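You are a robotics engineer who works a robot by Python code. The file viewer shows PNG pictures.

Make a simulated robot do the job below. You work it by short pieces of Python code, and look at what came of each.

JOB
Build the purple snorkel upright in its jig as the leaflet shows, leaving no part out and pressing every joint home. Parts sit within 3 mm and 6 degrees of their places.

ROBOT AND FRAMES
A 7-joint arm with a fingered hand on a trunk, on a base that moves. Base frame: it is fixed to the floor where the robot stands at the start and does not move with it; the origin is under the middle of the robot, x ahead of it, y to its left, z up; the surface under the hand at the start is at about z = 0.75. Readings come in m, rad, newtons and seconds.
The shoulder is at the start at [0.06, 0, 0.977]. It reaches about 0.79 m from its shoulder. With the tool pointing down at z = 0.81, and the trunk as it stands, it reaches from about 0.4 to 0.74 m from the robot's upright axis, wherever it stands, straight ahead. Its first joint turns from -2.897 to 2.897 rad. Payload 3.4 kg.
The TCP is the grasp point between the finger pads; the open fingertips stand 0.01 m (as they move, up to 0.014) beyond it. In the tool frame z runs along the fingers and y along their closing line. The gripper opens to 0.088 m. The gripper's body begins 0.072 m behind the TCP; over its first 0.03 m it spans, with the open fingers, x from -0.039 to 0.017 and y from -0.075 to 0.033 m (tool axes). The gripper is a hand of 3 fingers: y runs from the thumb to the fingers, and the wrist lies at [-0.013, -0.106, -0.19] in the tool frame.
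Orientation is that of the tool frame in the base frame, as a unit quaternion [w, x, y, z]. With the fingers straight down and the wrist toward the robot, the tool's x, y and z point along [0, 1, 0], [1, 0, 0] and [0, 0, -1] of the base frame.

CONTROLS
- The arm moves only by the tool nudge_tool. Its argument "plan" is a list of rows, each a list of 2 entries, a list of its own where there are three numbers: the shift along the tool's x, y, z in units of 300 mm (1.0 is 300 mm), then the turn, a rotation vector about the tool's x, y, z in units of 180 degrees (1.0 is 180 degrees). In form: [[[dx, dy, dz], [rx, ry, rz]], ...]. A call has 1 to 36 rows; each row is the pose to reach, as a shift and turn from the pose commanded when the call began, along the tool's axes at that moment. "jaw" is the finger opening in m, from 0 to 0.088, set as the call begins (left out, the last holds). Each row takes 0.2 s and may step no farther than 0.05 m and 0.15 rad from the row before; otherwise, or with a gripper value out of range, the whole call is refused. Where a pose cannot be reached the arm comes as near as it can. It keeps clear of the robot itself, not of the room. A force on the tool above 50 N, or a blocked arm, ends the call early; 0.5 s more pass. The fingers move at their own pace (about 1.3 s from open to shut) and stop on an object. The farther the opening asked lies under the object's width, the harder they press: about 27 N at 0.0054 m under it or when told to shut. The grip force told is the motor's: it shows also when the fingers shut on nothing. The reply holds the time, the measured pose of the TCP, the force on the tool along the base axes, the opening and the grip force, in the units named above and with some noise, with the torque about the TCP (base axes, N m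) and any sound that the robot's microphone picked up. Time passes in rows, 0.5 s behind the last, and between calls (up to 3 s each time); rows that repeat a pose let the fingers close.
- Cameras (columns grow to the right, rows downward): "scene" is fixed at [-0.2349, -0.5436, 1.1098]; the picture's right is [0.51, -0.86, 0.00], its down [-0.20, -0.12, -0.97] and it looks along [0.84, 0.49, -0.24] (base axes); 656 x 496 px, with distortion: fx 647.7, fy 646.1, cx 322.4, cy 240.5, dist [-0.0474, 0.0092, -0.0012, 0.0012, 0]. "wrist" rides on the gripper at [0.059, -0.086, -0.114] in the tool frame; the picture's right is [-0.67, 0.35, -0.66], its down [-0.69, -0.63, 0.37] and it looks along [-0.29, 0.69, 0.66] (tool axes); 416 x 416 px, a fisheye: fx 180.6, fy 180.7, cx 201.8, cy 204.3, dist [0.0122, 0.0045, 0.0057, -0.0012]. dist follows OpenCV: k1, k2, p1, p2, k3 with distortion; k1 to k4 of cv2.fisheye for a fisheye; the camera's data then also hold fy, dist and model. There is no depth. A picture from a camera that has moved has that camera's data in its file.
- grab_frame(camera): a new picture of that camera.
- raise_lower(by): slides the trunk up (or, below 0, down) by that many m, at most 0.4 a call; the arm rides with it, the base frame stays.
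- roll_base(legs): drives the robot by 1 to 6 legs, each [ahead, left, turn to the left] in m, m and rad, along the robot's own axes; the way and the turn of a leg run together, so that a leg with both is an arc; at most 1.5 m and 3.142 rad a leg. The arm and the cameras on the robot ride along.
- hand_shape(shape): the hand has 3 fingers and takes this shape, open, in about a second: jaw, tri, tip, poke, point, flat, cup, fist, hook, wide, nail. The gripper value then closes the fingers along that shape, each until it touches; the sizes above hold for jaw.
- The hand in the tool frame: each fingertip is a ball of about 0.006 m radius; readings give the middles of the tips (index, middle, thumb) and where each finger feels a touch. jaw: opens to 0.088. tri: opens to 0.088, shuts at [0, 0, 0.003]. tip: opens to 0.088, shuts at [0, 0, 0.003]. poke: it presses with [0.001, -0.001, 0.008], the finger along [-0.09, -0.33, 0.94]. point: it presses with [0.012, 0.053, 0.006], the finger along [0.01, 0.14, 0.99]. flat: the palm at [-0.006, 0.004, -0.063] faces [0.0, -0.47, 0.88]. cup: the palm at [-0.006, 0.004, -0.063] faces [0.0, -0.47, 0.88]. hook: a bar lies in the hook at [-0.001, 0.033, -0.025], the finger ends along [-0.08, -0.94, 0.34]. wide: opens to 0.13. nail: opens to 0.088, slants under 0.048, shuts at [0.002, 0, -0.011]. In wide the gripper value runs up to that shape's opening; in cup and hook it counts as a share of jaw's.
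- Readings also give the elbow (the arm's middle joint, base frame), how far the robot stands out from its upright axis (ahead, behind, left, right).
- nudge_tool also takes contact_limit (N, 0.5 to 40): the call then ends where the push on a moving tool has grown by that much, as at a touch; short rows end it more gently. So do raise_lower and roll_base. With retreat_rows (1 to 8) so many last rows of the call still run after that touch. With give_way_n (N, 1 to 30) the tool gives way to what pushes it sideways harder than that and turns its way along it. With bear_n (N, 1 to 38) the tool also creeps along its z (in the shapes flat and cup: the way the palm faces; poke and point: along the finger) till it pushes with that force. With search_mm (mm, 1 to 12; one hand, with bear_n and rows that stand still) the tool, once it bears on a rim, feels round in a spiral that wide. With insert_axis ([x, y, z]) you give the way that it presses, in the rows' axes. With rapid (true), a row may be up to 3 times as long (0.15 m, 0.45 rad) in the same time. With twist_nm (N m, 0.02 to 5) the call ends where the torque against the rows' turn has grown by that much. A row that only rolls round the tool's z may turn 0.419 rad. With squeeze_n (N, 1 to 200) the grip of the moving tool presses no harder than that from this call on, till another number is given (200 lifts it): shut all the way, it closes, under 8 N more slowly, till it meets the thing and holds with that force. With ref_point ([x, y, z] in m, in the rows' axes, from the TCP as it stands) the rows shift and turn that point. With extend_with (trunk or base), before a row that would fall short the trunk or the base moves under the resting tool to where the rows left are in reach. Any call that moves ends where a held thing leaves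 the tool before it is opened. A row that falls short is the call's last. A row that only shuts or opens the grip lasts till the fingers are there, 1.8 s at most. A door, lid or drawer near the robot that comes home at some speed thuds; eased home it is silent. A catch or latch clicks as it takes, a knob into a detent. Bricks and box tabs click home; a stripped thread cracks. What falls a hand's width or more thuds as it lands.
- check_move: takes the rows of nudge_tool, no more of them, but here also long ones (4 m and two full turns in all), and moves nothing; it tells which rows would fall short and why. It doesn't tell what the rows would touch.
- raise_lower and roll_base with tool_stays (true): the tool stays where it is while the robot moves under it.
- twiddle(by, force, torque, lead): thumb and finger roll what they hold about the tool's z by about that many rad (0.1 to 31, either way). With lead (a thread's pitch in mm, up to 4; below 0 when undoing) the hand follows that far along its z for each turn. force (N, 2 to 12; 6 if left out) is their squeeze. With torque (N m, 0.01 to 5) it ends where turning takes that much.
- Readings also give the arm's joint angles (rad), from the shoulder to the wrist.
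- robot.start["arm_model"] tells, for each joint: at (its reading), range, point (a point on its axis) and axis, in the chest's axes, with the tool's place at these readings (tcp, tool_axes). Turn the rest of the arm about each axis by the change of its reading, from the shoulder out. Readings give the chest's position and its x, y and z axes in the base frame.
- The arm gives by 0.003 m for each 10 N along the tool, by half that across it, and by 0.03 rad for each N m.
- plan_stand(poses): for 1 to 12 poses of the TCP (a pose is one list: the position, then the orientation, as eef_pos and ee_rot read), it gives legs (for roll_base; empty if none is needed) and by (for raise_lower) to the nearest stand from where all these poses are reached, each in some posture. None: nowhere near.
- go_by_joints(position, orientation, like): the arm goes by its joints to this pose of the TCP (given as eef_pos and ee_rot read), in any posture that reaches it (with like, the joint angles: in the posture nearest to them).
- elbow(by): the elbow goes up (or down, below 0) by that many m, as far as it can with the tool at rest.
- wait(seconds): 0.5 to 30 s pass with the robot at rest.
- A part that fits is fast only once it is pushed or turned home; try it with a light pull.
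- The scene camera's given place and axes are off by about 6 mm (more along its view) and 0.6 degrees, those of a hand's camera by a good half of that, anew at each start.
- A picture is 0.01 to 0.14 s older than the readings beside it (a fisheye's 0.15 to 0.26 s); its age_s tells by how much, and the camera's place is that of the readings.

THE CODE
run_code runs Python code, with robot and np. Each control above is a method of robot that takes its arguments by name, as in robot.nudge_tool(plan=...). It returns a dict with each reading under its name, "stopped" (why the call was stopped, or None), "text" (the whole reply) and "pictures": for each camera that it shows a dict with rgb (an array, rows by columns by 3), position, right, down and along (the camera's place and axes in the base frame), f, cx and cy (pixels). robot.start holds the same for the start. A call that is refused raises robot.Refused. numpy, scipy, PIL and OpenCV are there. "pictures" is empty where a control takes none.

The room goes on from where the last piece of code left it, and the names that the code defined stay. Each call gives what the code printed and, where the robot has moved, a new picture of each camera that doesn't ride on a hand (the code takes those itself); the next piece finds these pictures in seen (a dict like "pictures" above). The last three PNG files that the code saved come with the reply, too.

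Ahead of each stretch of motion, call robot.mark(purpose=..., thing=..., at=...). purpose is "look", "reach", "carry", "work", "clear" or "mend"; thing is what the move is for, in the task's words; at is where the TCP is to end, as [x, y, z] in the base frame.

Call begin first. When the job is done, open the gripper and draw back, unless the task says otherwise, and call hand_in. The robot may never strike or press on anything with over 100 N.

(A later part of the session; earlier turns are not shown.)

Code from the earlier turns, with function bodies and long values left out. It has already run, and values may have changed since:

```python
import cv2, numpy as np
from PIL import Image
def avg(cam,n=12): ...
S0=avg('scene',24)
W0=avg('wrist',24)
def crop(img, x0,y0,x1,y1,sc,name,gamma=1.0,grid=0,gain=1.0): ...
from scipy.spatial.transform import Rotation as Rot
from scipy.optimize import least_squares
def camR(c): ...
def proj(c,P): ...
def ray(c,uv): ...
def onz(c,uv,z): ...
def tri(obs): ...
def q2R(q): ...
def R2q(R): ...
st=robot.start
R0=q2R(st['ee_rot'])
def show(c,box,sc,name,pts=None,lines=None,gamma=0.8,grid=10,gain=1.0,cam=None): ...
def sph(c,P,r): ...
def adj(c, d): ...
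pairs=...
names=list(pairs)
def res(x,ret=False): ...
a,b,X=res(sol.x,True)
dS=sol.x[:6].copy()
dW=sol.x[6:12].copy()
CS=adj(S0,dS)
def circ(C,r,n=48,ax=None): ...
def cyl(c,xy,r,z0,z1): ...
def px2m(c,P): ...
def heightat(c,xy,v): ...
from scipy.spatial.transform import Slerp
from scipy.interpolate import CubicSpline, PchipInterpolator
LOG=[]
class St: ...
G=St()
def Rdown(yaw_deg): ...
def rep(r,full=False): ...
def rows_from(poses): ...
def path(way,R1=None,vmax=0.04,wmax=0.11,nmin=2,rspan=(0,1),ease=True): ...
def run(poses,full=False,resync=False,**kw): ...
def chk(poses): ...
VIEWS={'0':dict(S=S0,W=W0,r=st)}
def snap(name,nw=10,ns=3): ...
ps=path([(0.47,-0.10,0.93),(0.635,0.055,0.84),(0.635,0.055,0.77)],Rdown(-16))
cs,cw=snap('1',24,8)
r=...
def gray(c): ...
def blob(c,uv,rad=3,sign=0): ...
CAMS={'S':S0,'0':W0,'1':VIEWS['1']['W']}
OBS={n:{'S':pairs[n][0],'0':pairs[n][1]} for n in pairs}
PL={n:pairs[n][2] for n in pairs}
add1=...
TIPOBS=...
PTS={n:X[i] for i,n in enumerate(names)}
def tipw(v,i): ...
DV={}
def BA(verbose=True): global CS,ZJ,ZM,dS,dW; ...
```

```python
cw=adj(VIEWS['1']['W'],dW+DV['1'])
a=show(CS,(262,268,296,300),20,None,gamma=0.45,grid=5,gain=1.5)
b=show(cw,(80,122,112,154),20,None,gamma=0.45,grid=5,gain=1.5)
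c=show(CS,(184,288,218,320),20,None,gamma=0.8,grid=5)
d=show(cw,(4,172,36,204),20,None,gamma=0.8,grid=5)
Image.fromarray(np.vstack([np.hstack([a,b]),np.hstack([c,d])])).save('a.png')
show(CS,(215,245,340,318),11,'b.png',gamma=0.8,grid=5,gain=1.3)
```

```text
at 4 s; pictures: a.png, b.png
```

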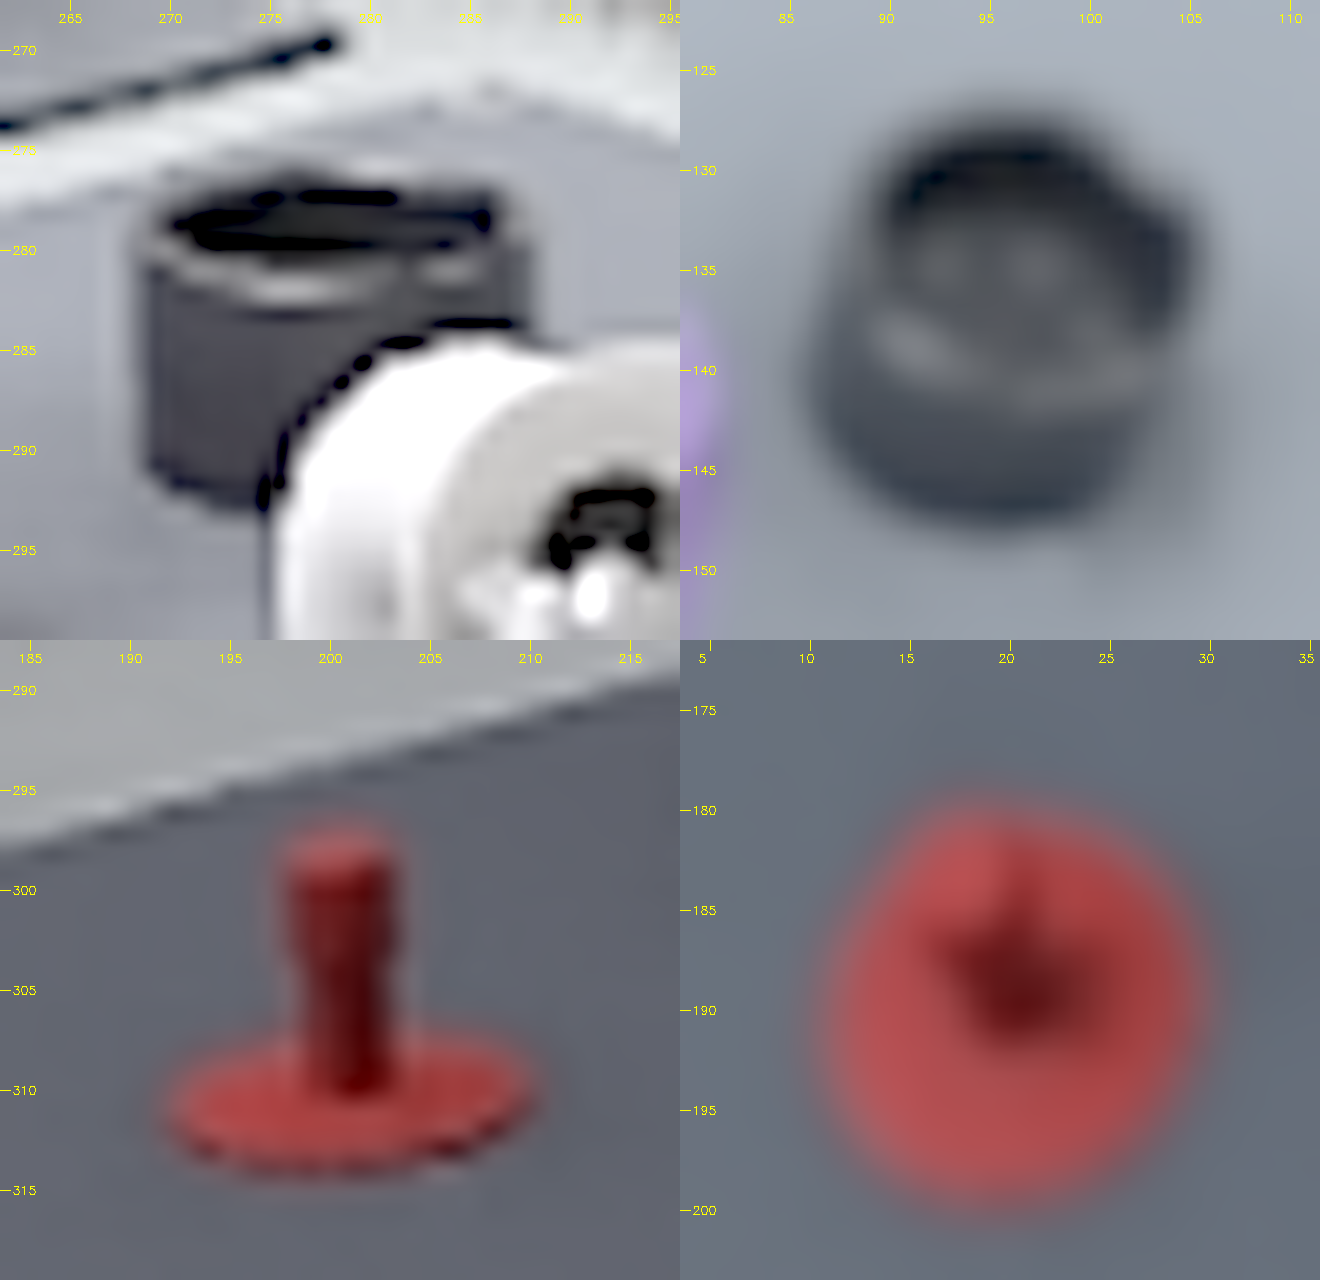

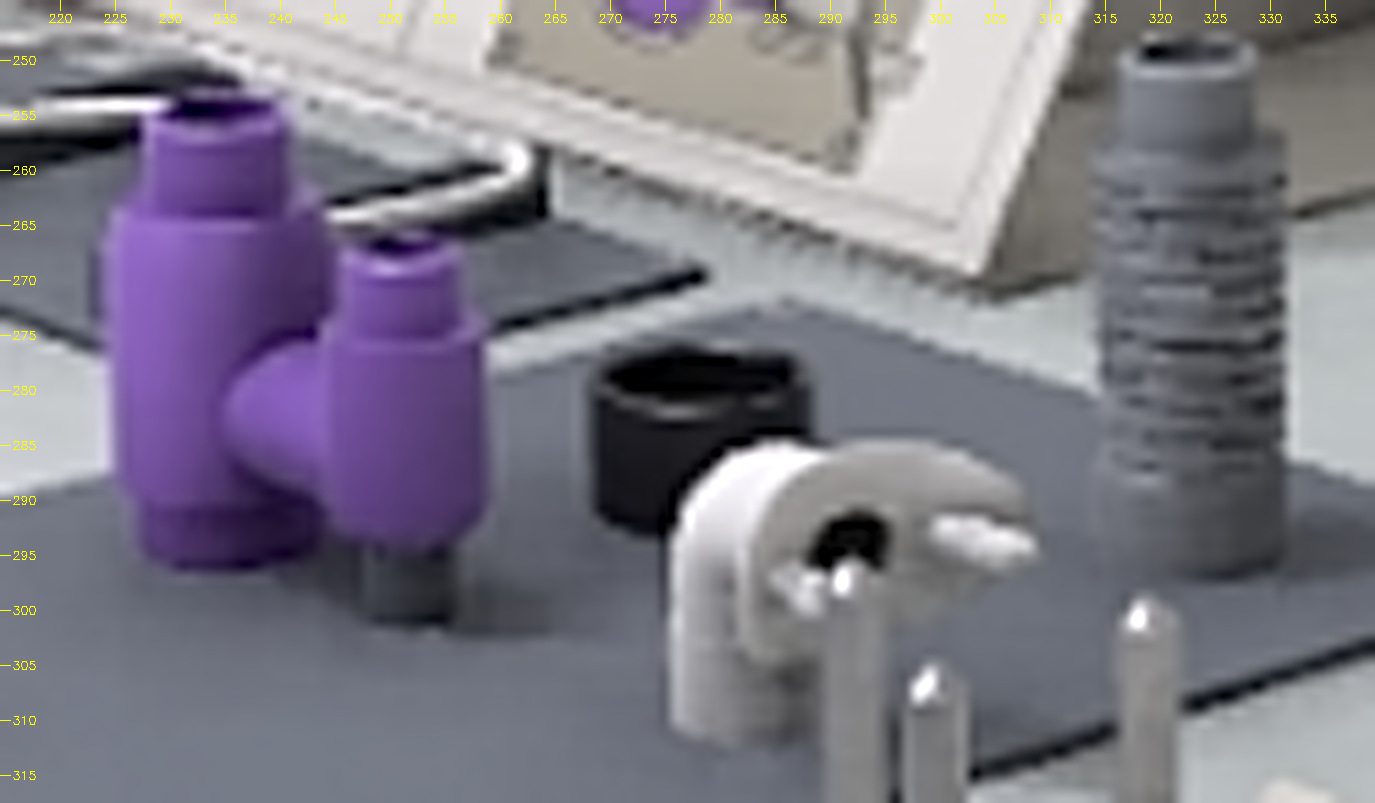

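```python
from scipy.ndimage import map_coordinates
def Wc(k): return adj(VIEWS[k]['W'],dW+DV.get(k,np.zeros(6)))
def Sc(k): return adj(VIEWS[k]['S'],dS)
def frame(ax):
    ax=np.asarray(ax,float); ax=ax/np.linalg.norm(ax); u=np.cross([0,1,0],ax);u/=np.linalg.norm(u); return np.c_[u,np.cross(ax,u),ax]
def feats(c,O,ax,F):
    # F: ('side',r,z0,z1) ('near',r,z[,half angle]) ('far',r,z[,half angle]) ('all',r,z); returns 3D points and tangents
    A=frame(ax); cl=A.T@(c['position']-O); a0=np.arctan2(cl[1],cl[0]); D=np.hypot(cl[0],cl[1]); P=[];T=[];I=[]
    for i,f in enumerate(F):
        if f[0] in('side','sideL','sideR'):
            r,z0,z1=f[1:4]; da=np.arccos(min(r/D,1))
            for s in {'side':(1,-1),'sideL':(-1,),'sideR':(1,)}[f[0]]:
                for z in np.linspace(z0,z1,f[4] if len(f)>4 else 6):
                    P.append([r*np.cos(a0+s*da),r*np.sin(a0+s*da),z]);T.append([0,0,1]);I.append(i)
        else:
            r,z=f[1:3]; h=np.radians(f[3] if len(f)>3 else (70 if f[0]!='all' else 172))
            for a in a0+(np.pi if f[0]=='far' else 0)+np.linspace(-h,h,11 if f[0]!='all' else 24):
                P.append([r*np.cos(a),r*np.sin(a),z]);T.append([-np.sin(a),np.cos(a),0]);I.append(i)
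    return np.array(P)@A.T+O,np.array(T)@A.T
def edges(c,P,T,rng=2.0,thr=3.0,key=None):
    uv=proj(c,P); t=proj(c,P+T*1e-4)-uv; t/=np.linalg.norm(t,axis=1)[:,None]; n=np.c_[-t[:,1],t[:,0]]
    if '_ch' not in c or c.get('_key')!=key:
        im=np.asarray(c['rgb'],float)
        ch=[im[...,k] for k in range(3)] if key is None else [key(im)]
        from scipy.ndimage import spline_filter
        c['_ch']=[spline_filter(x,3) for x in ch]; c['_key']=key
    s=np.arange(-rng-0.5,rng+0.51,0.1); g=0
    for ch in c['_ch']:
        v=0
        for o in(-0.6,0,0.6):
            q=uv[:,None]+s[None,:,None]*n[:,None]+o*t[:,None]
            v=v+map_coordinates(ch,[q[...,1],q[...,0]],order=3,prefilter=False,mode='nearest')/3
        g=g+(v[:,10:]-v[:,:-10])**2
    g=np.sqrt(g/len(c['_ch'])); s=s[5:-5]
    pk=(g[:,1:-1]>=g[:,:-2])&(g[:,1:-1]>=g[:,2:]); sc=np.where(pk,g[:,1:-1]*np.exp(-0.5*(s[1:-1]/rng)**2),0)
    k=sc.argmax(1)+1; gm=g[np.arange(len(k)),k]; ok=(sc.max(1)>0)&(gm>thr)
    return uv+s[k][:,None]*n,n,ok*np.minimum(gm/(3*thr),1)
def fit(model,x0,sig,cams,rngs=(2.5,1.5,1.2),name=None,sc=10,masks=None,key=None,pad=8,gamma=0.7,thr=3.0,quiet=False):
    # model(x,c,i)->(P,T)
    x0=np.array(x0,float); sig=np.array(sig,float); x=x0.copy()
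    for rg in rngs:
        E=[]
        for i,c in enumerate(cams):
            P,T=model(x,c,i); e,n,w=edges(c,P,T,rg,thr,key)
            if masks and masks[i] is not None: w=w*masks[i](proj(c,P))
            E.append((e,n,w))
        def f(y):
            xx=x0+y*sig; r=[y]
            for i,c in enumerate(cams):
                e,n,w=E[i]; r.append(w*((proj(c,model(xx,c,i)[0])-e)*n).sum(1)/0.35)
            return np.concatenate(r)
        s=least_squares(f,(x-x0)/sig,loss='cauchy',f_scale=1.5); x=x0+s.x*sig
    sd=np.sqrt(np.diag(np.linalg.inv(s.jac.T@s.jac+1e-6*np.eye(len(x)))))*sig
    if not quiet: print('x',x,'\n  sd mm',(sd*1000).round(2))
    tiles=[]
    for i,c in enumerate(cams):
        P,T=model(x,c,i); uv=proj(c,P); x0_,y0_=np.maximum(np.floor(uv.min(0)-pad).astype(int),0); x1,y1=np.ceil(uv.max(0)+pad).astype(int)
        a=crop(c['rgb'],x0_,y0_,x1,y1,sc,None,gamma,5 if sc>=9 else 10); e,n,w=E[i]
        for q,ee,ww in zip(uv,e,w):
            cv2.circle(a,tuple(np.round((q-[x0_,y0_]+.5)*sc-.5).astype(int).tolist()),2,(0,255,0) if ww>0 else (0,120,255),-1)
            if ww>0: cv2.circle(a,tuple(np.round((ee-[x0_,y0_]+.5)*sc-.5).astype(int).tolist()),1,(255,60,60),-1)
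        tiles.append(a)
    t=hcat(tiles)
    if name: Image.fromarray(t).save(name)
    fit.tile=t
    return x
def hcat(ts):
    h=max(t.shape[0] for t in ts); return np.hstack([np.pad(t,((0,h-t.shape[0]),(0,4),(0,0))) for t in ts])
def vcat(ts):
    w=max(t.shape[1] for t in ts); return np.vstack([np.pad(t,((0,4),(0,w-t.shape[1]),(0,0))) for t in ts])
def save(a,n): Image.fromarray(a).save(n)
UP=np.array([0,0,1.])
def cat(*L): return np.vstack([l[0] for l in L]),np.vstack([l[1] for l in L])
c3=[Sc('0'),Wc('0'),Wc('1')]
print(tri([(c3[0],(278.2,279.3)),(c3[2],(96.7,134.5))]), tri([(c3[0],(201,310.5)),(c3[2],(20.3,190.2))]), tri([(c3[0],(200.2,298.2)),(c3[2],(18.3,183))]))
tl=[]
def m_cap(x,c,i): return feats(c,np.array([x[0],x[1],ZM]),UP,[('side',x[2],0.002,x[3]-0.002),('near',x[2],0),('far',x[2],x[3])])
xcap=fit(m_cap,[0.632,0.052,0.0162,0.02],[.005,.005,.002,.003],c3,masks=[lambda uv:~((uv[:,0]>274.5)&(uv[:,1]>283)),None,None],sc=12); tl.append(fit.tile)
def m_val(x,c,i):
    F=[('near',x[2],0.0005),('far',x[2],0.0015)]
    if i==0: F+=[('side',x[3],x[4]-0.007,x[4]-0.001),('far',x[3],x[4]),('side',x[5],0.006,0.011)]
    return feats(c,np.array([x[0],x[1],ZM]),UP,F)
P=tri([(c3[0],(201,310.5)),(c3[2],(20.3,190.2))])[0]
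xval=fit(m_val,[P[0],P[1],0.0135,0.0042,0.021,0.0034],[.005,.005,.002,.001,.003,.001],c3,sc=12); tl.append(fit.tile)
save(vcat(tl),'a.png')
```

```text
(array([0.6354, 0.0558, 0.7772]), [array([-0.1,  0. ]), array([ 0.1, -0. ])]) (array([0.4907, 0.1031, 0.7575]), [array([0.1, 0. ]), array([-0.1,  0. ])]) (array([0.4913, 0.1034, 0.7776]), [array([0.4, 0. ]), array([-0.4,  0. ])])
x [0.6366 0.0562 0.0166 0.02  ] 
  sd mm [0.3  0.19 0.17 0.34]
x [0.491  0.1033 0.0139 0.0041 0.0183 0.0034] 
  sd mm [0.14 0.13 0.12 0.17 0.26 0.16]
at 4 s; pictures: a.png
```

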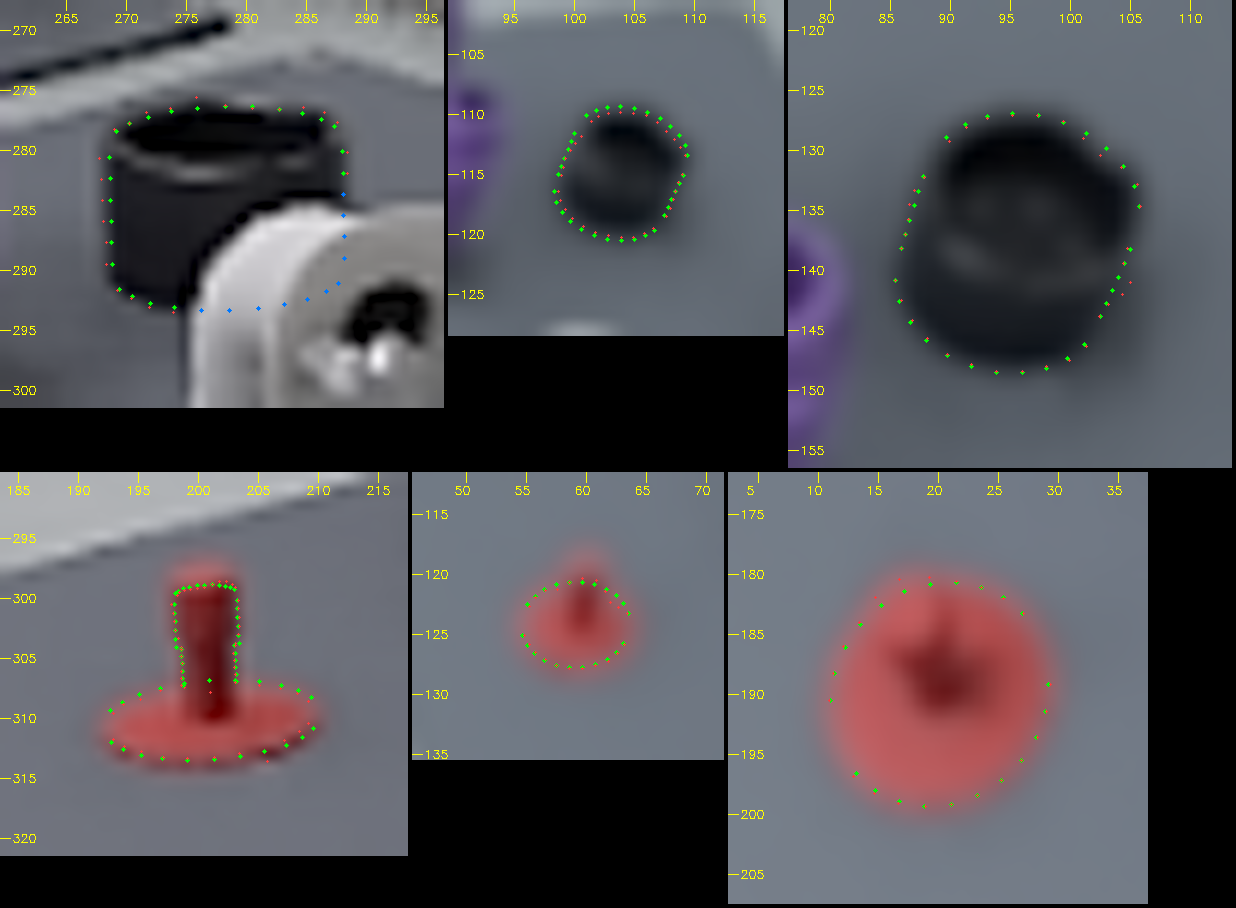

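```python
def seg(A,B,n=8):
    A=np.array(A,float);B=np.array(B,float); t=np.linspace(0,1,n)[:,None]; return A+t*(B-A),np.tile((B-A)/np.linalg.norm(B-A),(n,1))
def jigpt(x,u,v,z): 
    a=x[2]; return np.array([x[0]+u*np.cos(a)-v*np.sin(a),x[1]+u*np.sin(a)+v*np.cos(a),z])
def m_jig(x,c,i):
    # x,y,ang,ring ri,ring ro,ring top,pin R,pin alpha,pin r,u0,u1,hw
    O=np.array([x[0],x[1],0]); L=[]
    u0,u1,hw=x[9:12]
    if i==0:
        L.append(seg(jigpt(x,u0+.004,-hw,ZJ),jigpt(x,u1-.004,-hw,ZJ))); L.append(seg(jigpt(x,u1,-hw+.004,ZJ),jigpt(x,u1,hw-.004,ZJ)))
        L.append(feats(c,O,UP,[('sideL',x[4],ZJ+.002,x[5]-.002,3),('near',x[4],ZJ,18)]))
        for a,z0,z1 in[(np.pi,0.775,0.785),(x[7],0.792,0.809),(-x[7],0.775,0.809)]:
            L.append(feats(c,jigpt(x,x[6]*np.cos(a),x[6]*np.sin(a),0),UP,[('side',x[8],z0,z1)]))
        P,T=feats(c,O,UP,[('all',x[3],x[5])]); uv=proj(c,P); L.append((P,T))
    else:
        L.append(seg(jigpt(x,u0+.004,-hw,ZJ),jigpt(x,u1-.004,-hw,ZJ))); L.append(seg(jigpt(x,u0+.004,hw,ZJ),jigpt(x,0,hw,ZJ))); L.append(seg(jigpt(x,u0,-hw+.004,ZJ),jigpt(x,u0,hw-.004,ZJ)))
        L.append(feats(c,O,UP,[('all',x[3],x[5])]))
    return cat(*L)
mk=lambda uv:~((uv[:,1]>324)&(uv[:,1]<336)&(((uv[:,0]>296.5)&(uv[:,0]<303))|(uv[:,0]>309)))
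xj=fit(m_jig,[0.4723,-0.0976,np.radians(-106.2),0.0172,0.024,0.7715,0.0223,np.radians(52),0.004,-0.043,0.080,0.039],[.003,.003,.03,.002,.002,.002,.002,.1,.001,.005,.005,.005],[c3[0],c3[2]],masks=[mk,None],sc=7,name='a.png',pad=4)
print(np.degrees(xj[[2,7]]))
def m_body(x,c,i):
    O=np.array([x[0],x[1],ZM]); B=O+[x[3]*np.cos(x[2]),x[3]*np.sin(x[2]),0]
    F=[('side',x[4],x[5]-.011,x[5]-.002,4),('far',x[4],x[5]),('sideL',x[6],0.018,0.048)]
    F2=[('side',x[7],x[8]-.010,x[8]-.002,4),('far',x[7],x[8]),('sideR',x[9],0.018,0.042)]
    if i==0: F+=[('sideL',x[10],0.002,0.007,3),('near',x[10],0,50)]
    if i==1: F+=[('sideR',x[6],0.03,0.048)]
    return cat(feats(c,O,UP,F),feats(c,B,UP,F2))
tl=[]
xb=fit(m_body,[0.584,0.1078,np.radians(-106),0.0457,0.0105,0.0695,0.0168,0.0085,0.0575,0.012,0.0135],[.004,.004,.05,.003,.002,.003,.002,.002,.003,.002,.002],[c3[0],c3[2]],sc=10,pad=5); tl.append(fit.tile); print(np.degrees(xb[2]))
def m_flex(x,c,i):
    O=np.array([x[0],x[1],ZM]); return feats(c,O,UP,[('side',x[2],x[3]-.011,x[3]-.002,4),('far',x[2],x[3]),('side',x[4],0.002,0.06,12),('near',x[4],0)])
xf=fit(m_flex,[0.6556,-0.0209,0.0102,0.0793,0.014],[.004,.004,.002,.003,.002],[c3[0],c3[2]],sc=10,pad=5); tl.append(fit.tile)
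save(vcat(tl),'b.png')
```

```text
x [ 0.4723 -0.0979 -1.8495  0.0184  0.026   0.7713  0.0225  0.9043  0.0039 -0.044   0.0809  0.0399] 
  sd mm [ 0.15  0.14  4.35  0.15  0.32  0.28  0.16 12.19  0.11  0.26  0.34  0.19]
[-105.969    51.8101]
x [ 0.5825  0.1072 -1.9239  0.0509  0.0107  0.0682  0.0175  0.0091  0.062   0.0117  0.0134] 
  sd mm [0.42 0.32 8.96 0.64 0.2  0.31 0.16 0.22 0.31 0.37 0.39]
-110.22878028059256
x [ 0.6548 -0.0213  0.0099  0.0781  0.0144] 
  sd mm [0.27 0.15 0.21 0.24 0.13]
at 4 s; pictures: a.png, b.png
```

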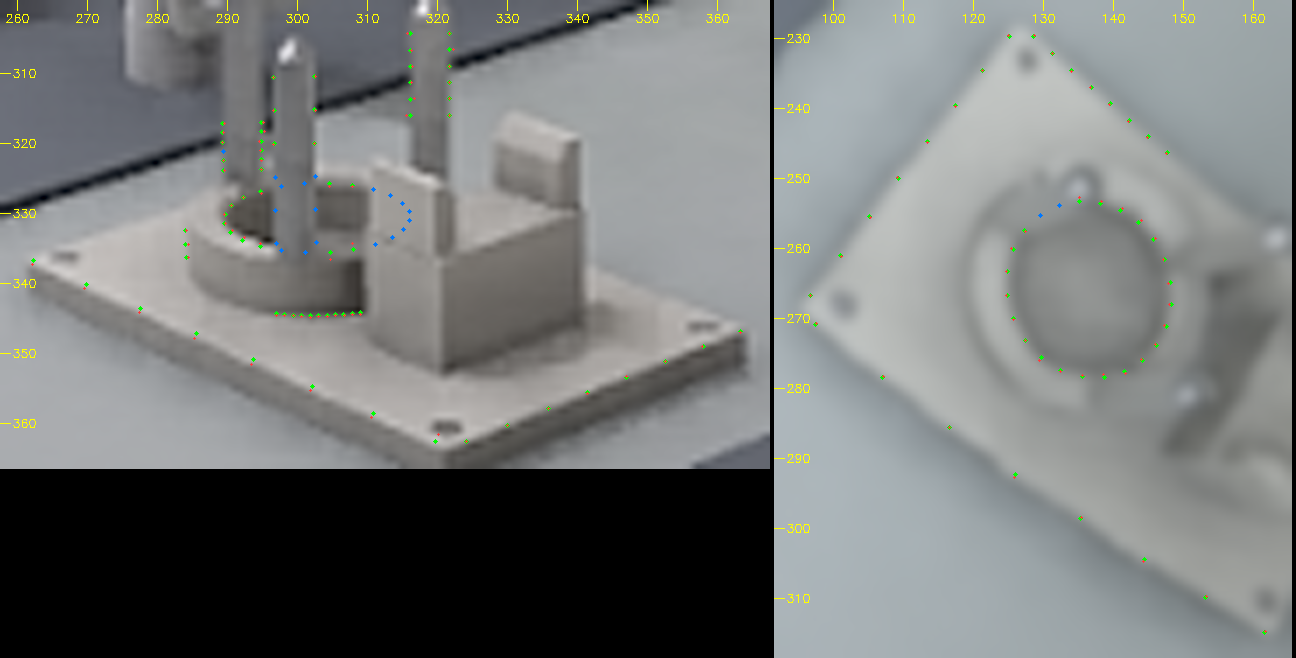

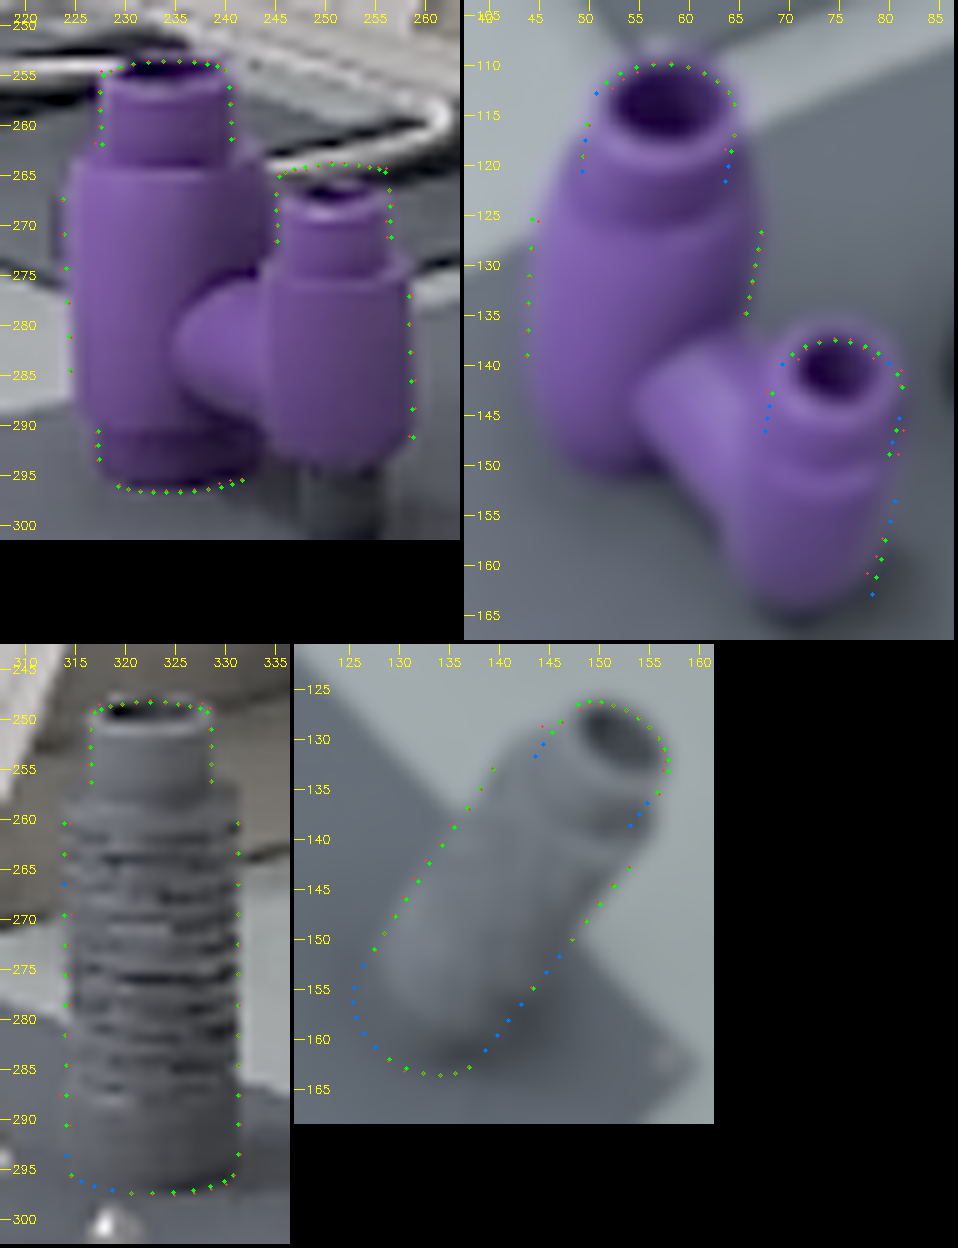

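```python
def Rt(yaw,tilt=0,pitch=0): return Rdown(yaw)@Rot.from_euler('YX',[-tilt,pitch],degrees=True).as_matrix()
bT=np.array([-0.0003,-0.0007,0.003])
Rc=Rt(-16,20); print(Rc)
Bc=np.array([xcap[0],xcap[1],0.7725])
Tc=Bc-Rc@bT
ps=path([Tc+[-0.03,-0.025,0.095],Tc+[0,0,0.028]],Rc,rspan=(0,0.85))
chk(ps+[(Tc,Rc)])
robot.mark(purpose='reach',thing='black purge cap',at=Tc.tolist())
r=run(ps,jaw=0.046)
cs,cw=snap('2',16,6)
print(r['joint angles'],r['elbow'])
def tipsW(r=None):
    r=r or G.last; return np.array(r['fingertips'])@q2R(r['ee_rot']).T+r['eef_pos']
tp=tipsW()
show(cw,(0,0,416,416),3,'a.png',gamma=0.7,grid=20)
a=show(cw,(140,180,250,300),8,None,tp,[sph(cw,t,0.006) for t in tp]+cyl(cw,xcap,xcap[2],ZM,ZM+0.02),gamma=0.6)
b=show(cs,(235,215,315,300),11,None,tp,[sph(cs,t,0.006) for t in tp],gamma=0.6)
save(hcat([a,b]),'b.png')
```

```text
[[ 0.259   0.9613 -0.0943]
 [ 0.9033 -0.2756 -0.3288]
 [-0.342   0.     -0.9397]]
every row is in reach
fingertips at the last pose, as now bent (base frame): [[0.669, 0.046, 0.772], [0.637, 0.064, 0.815], [0.605, 0.065, 0.772]]
t 6.6 stop: None | pos [0.6374, 0.058, 0.8014] err mm [-0.2  0.7 -1.8] rot err deg [ 0.15 -0.16 -0.24]
   F [0.4, -0.4, -0.8] M [0.0, 0.0, 0.02] w 0.0457 g 0.1 tips [[-0.0007, 0.0288, 0.0026], [-0.0067, -0.0035, -0.0402], [-0.0001, -0.0299, 0.0024]]
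    {"joints allow a turn about the tool's z of": [0.698, -1.396]}
[-0.119, 0.913, 0.253, 1.206, -1.096, 0.885, 1.073] [0.284, 0.0354, 1.1107]
at 7 s; pictures: scene, a.png, b.png
```

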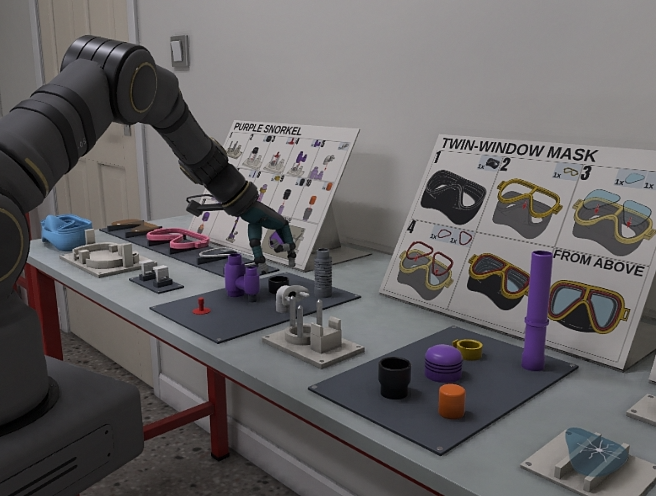

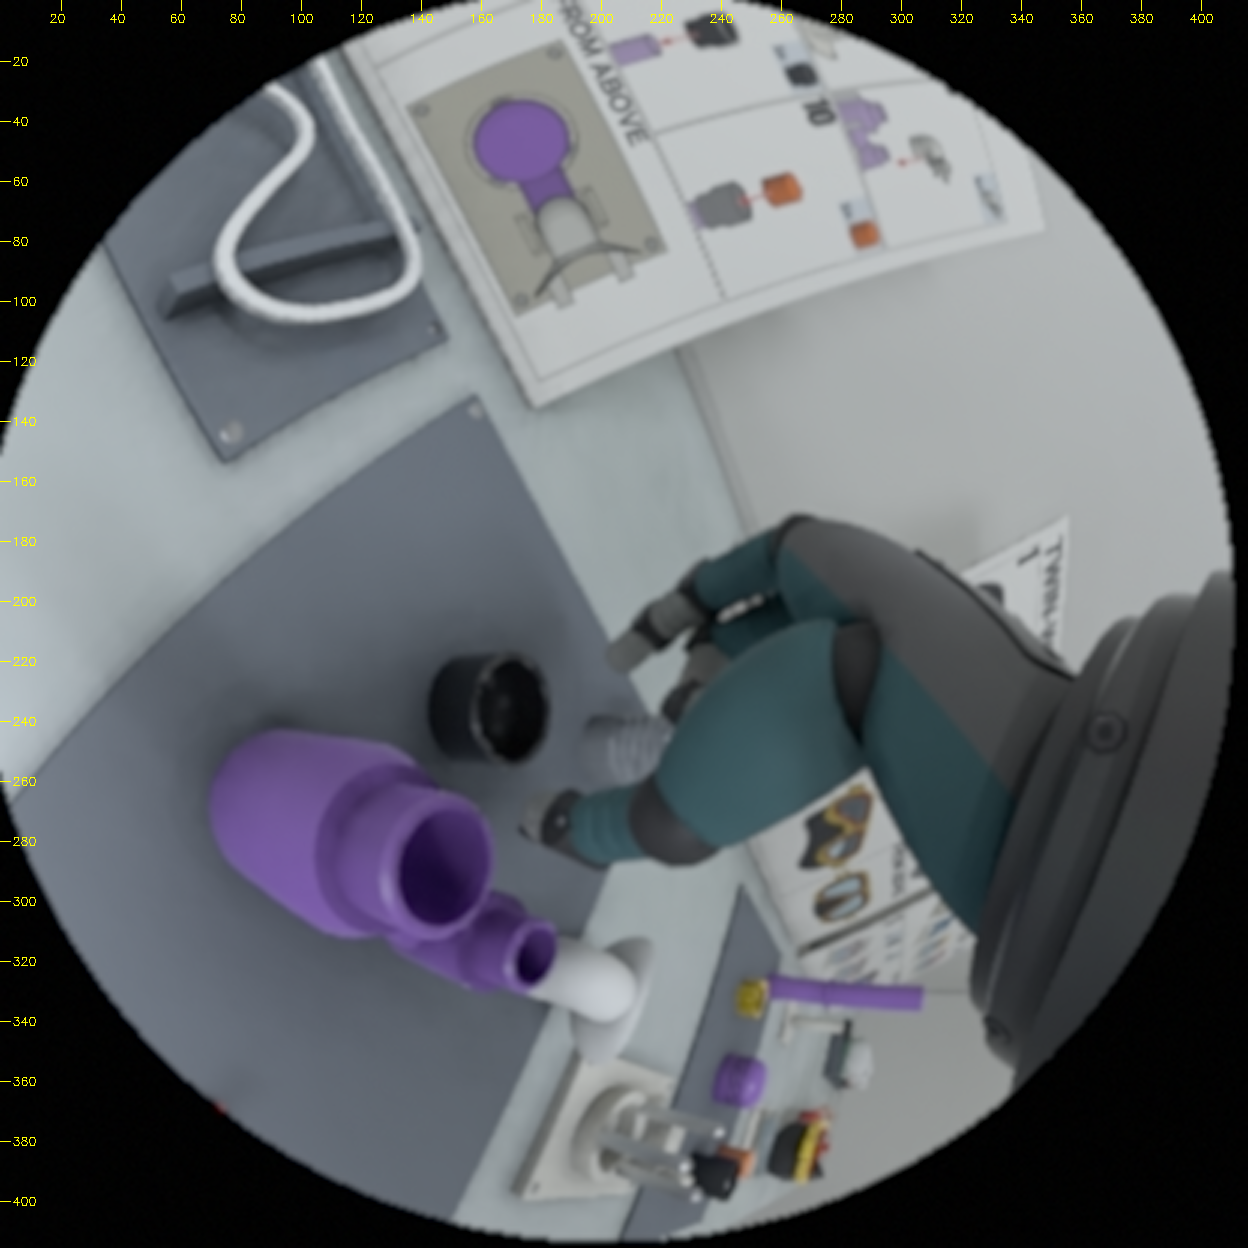

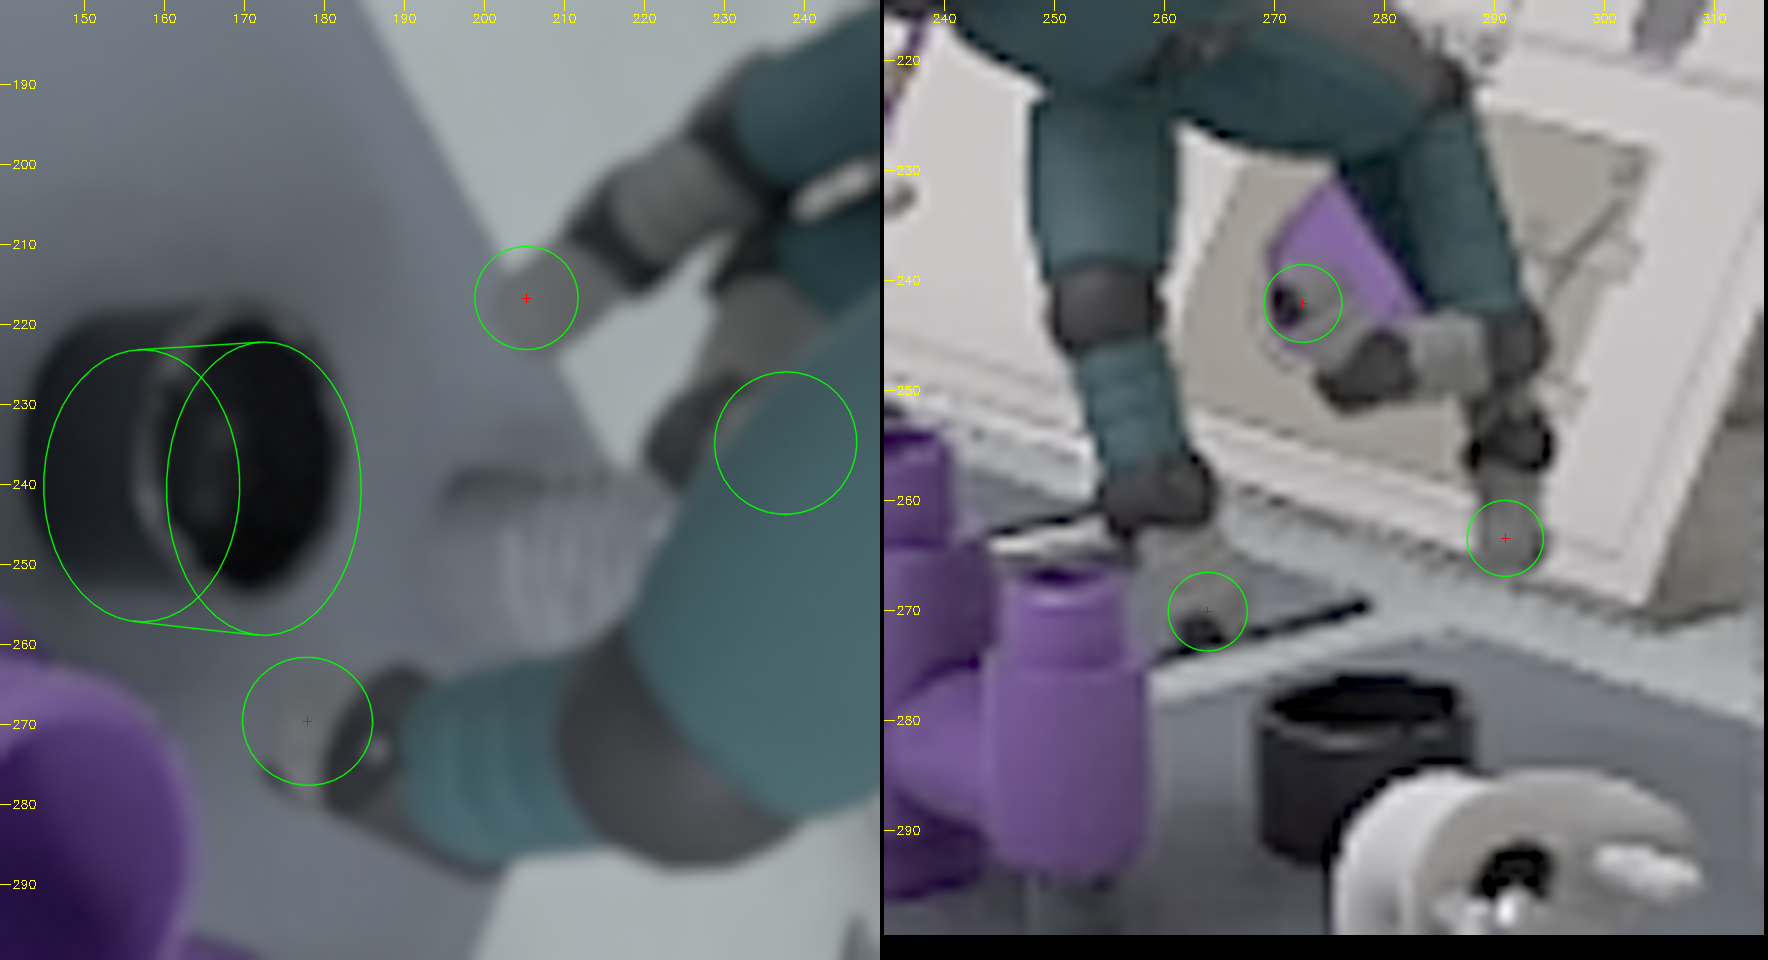

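```python
def tiles(c,uvs,h=12,sc=12,gamma=0.7,per=5):
    T=[]
    for n,uv in uvs.items():
        x,y=int(round(uv[0])),int(round(uv[1]))
        a=crop(c['rgb'],max(x-h,0),max(y-h,0),x+h,y+h,sc,None,gamma,5); cv2.putText(a,n,(60,a.shape[0]-8),0,0.6,(255,0,0),2)
        cv2.drawMarker(a,(int((uv[0]-max(x-h,0)+.5)*sc),int((uv[1]-max(y-h,0)+.5)*sc)),(0,255,0),cv2.MARKER_CROSS,7,1); T.append(a)
    return vcat([hcat(T[i:i+per]) for i in range(0,len(T),per)])
cw=Wc('2')
g={'Lc3':(158.3,131.5),'L3':(158.5,136.6),'lf3':(178,135),'J1':(178,395),'lf1':(348.5,76.5),'mk3':(356,171.5),'p1':(228.5,392),'p3':(239,377),'M1':(77,144),'M2':(144,109.5),'Mc1':(74.5,153),'Mc2':(149,113),'mk2':(265,318),'R3':(247,295),'Lc2':(3,268)}
save(tiles(cw,g),'a.png')
for n in g:
    if n in PTS: print(n,proj(cw,PTS[n]).round(1),g[n])
show(cw,(60,205,230,365),8,'b.png',gamma=0.7,grid=5)
save(vcat([tiles(S0,{'L3':(285.5,272.8),'Mc2':(278.3,269.3),'M2':(272.5,268.5),'Lc2':(149,307.3),'L2':(154.5,307)}),tiles(Wc('1'),{'L3':(100.4,104.5),'Mc2':(96.3,96),'M2':(92.5,95),'Mc1':(56.5,110),'M1':(56.7,108)})]),'c.png')
```

```text
Lc3 [[160.7 135. ]] (158.3, 131.5)
lf3 [[179.4 136.6]] (178, 135)
J1 [[180.7 398.3]] (178, 395)
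lf1 [[349.2  78.3]] (348.5, 76.5)
mk3 [[356.4 173.9]] (356, 171.5)
p1 [[231.3 390.8]] (228.5, 392)
p3 [[241.9 379. ]] (239, 377)
mk2 [[264.7 315.3]] (265, 318)
R3 [[248.5 299. ]] (247, 295)
Lc2 [[-61.9 396.9]] (3, 268)
at 7 s; pictures: a.png, b.png, c.png
```

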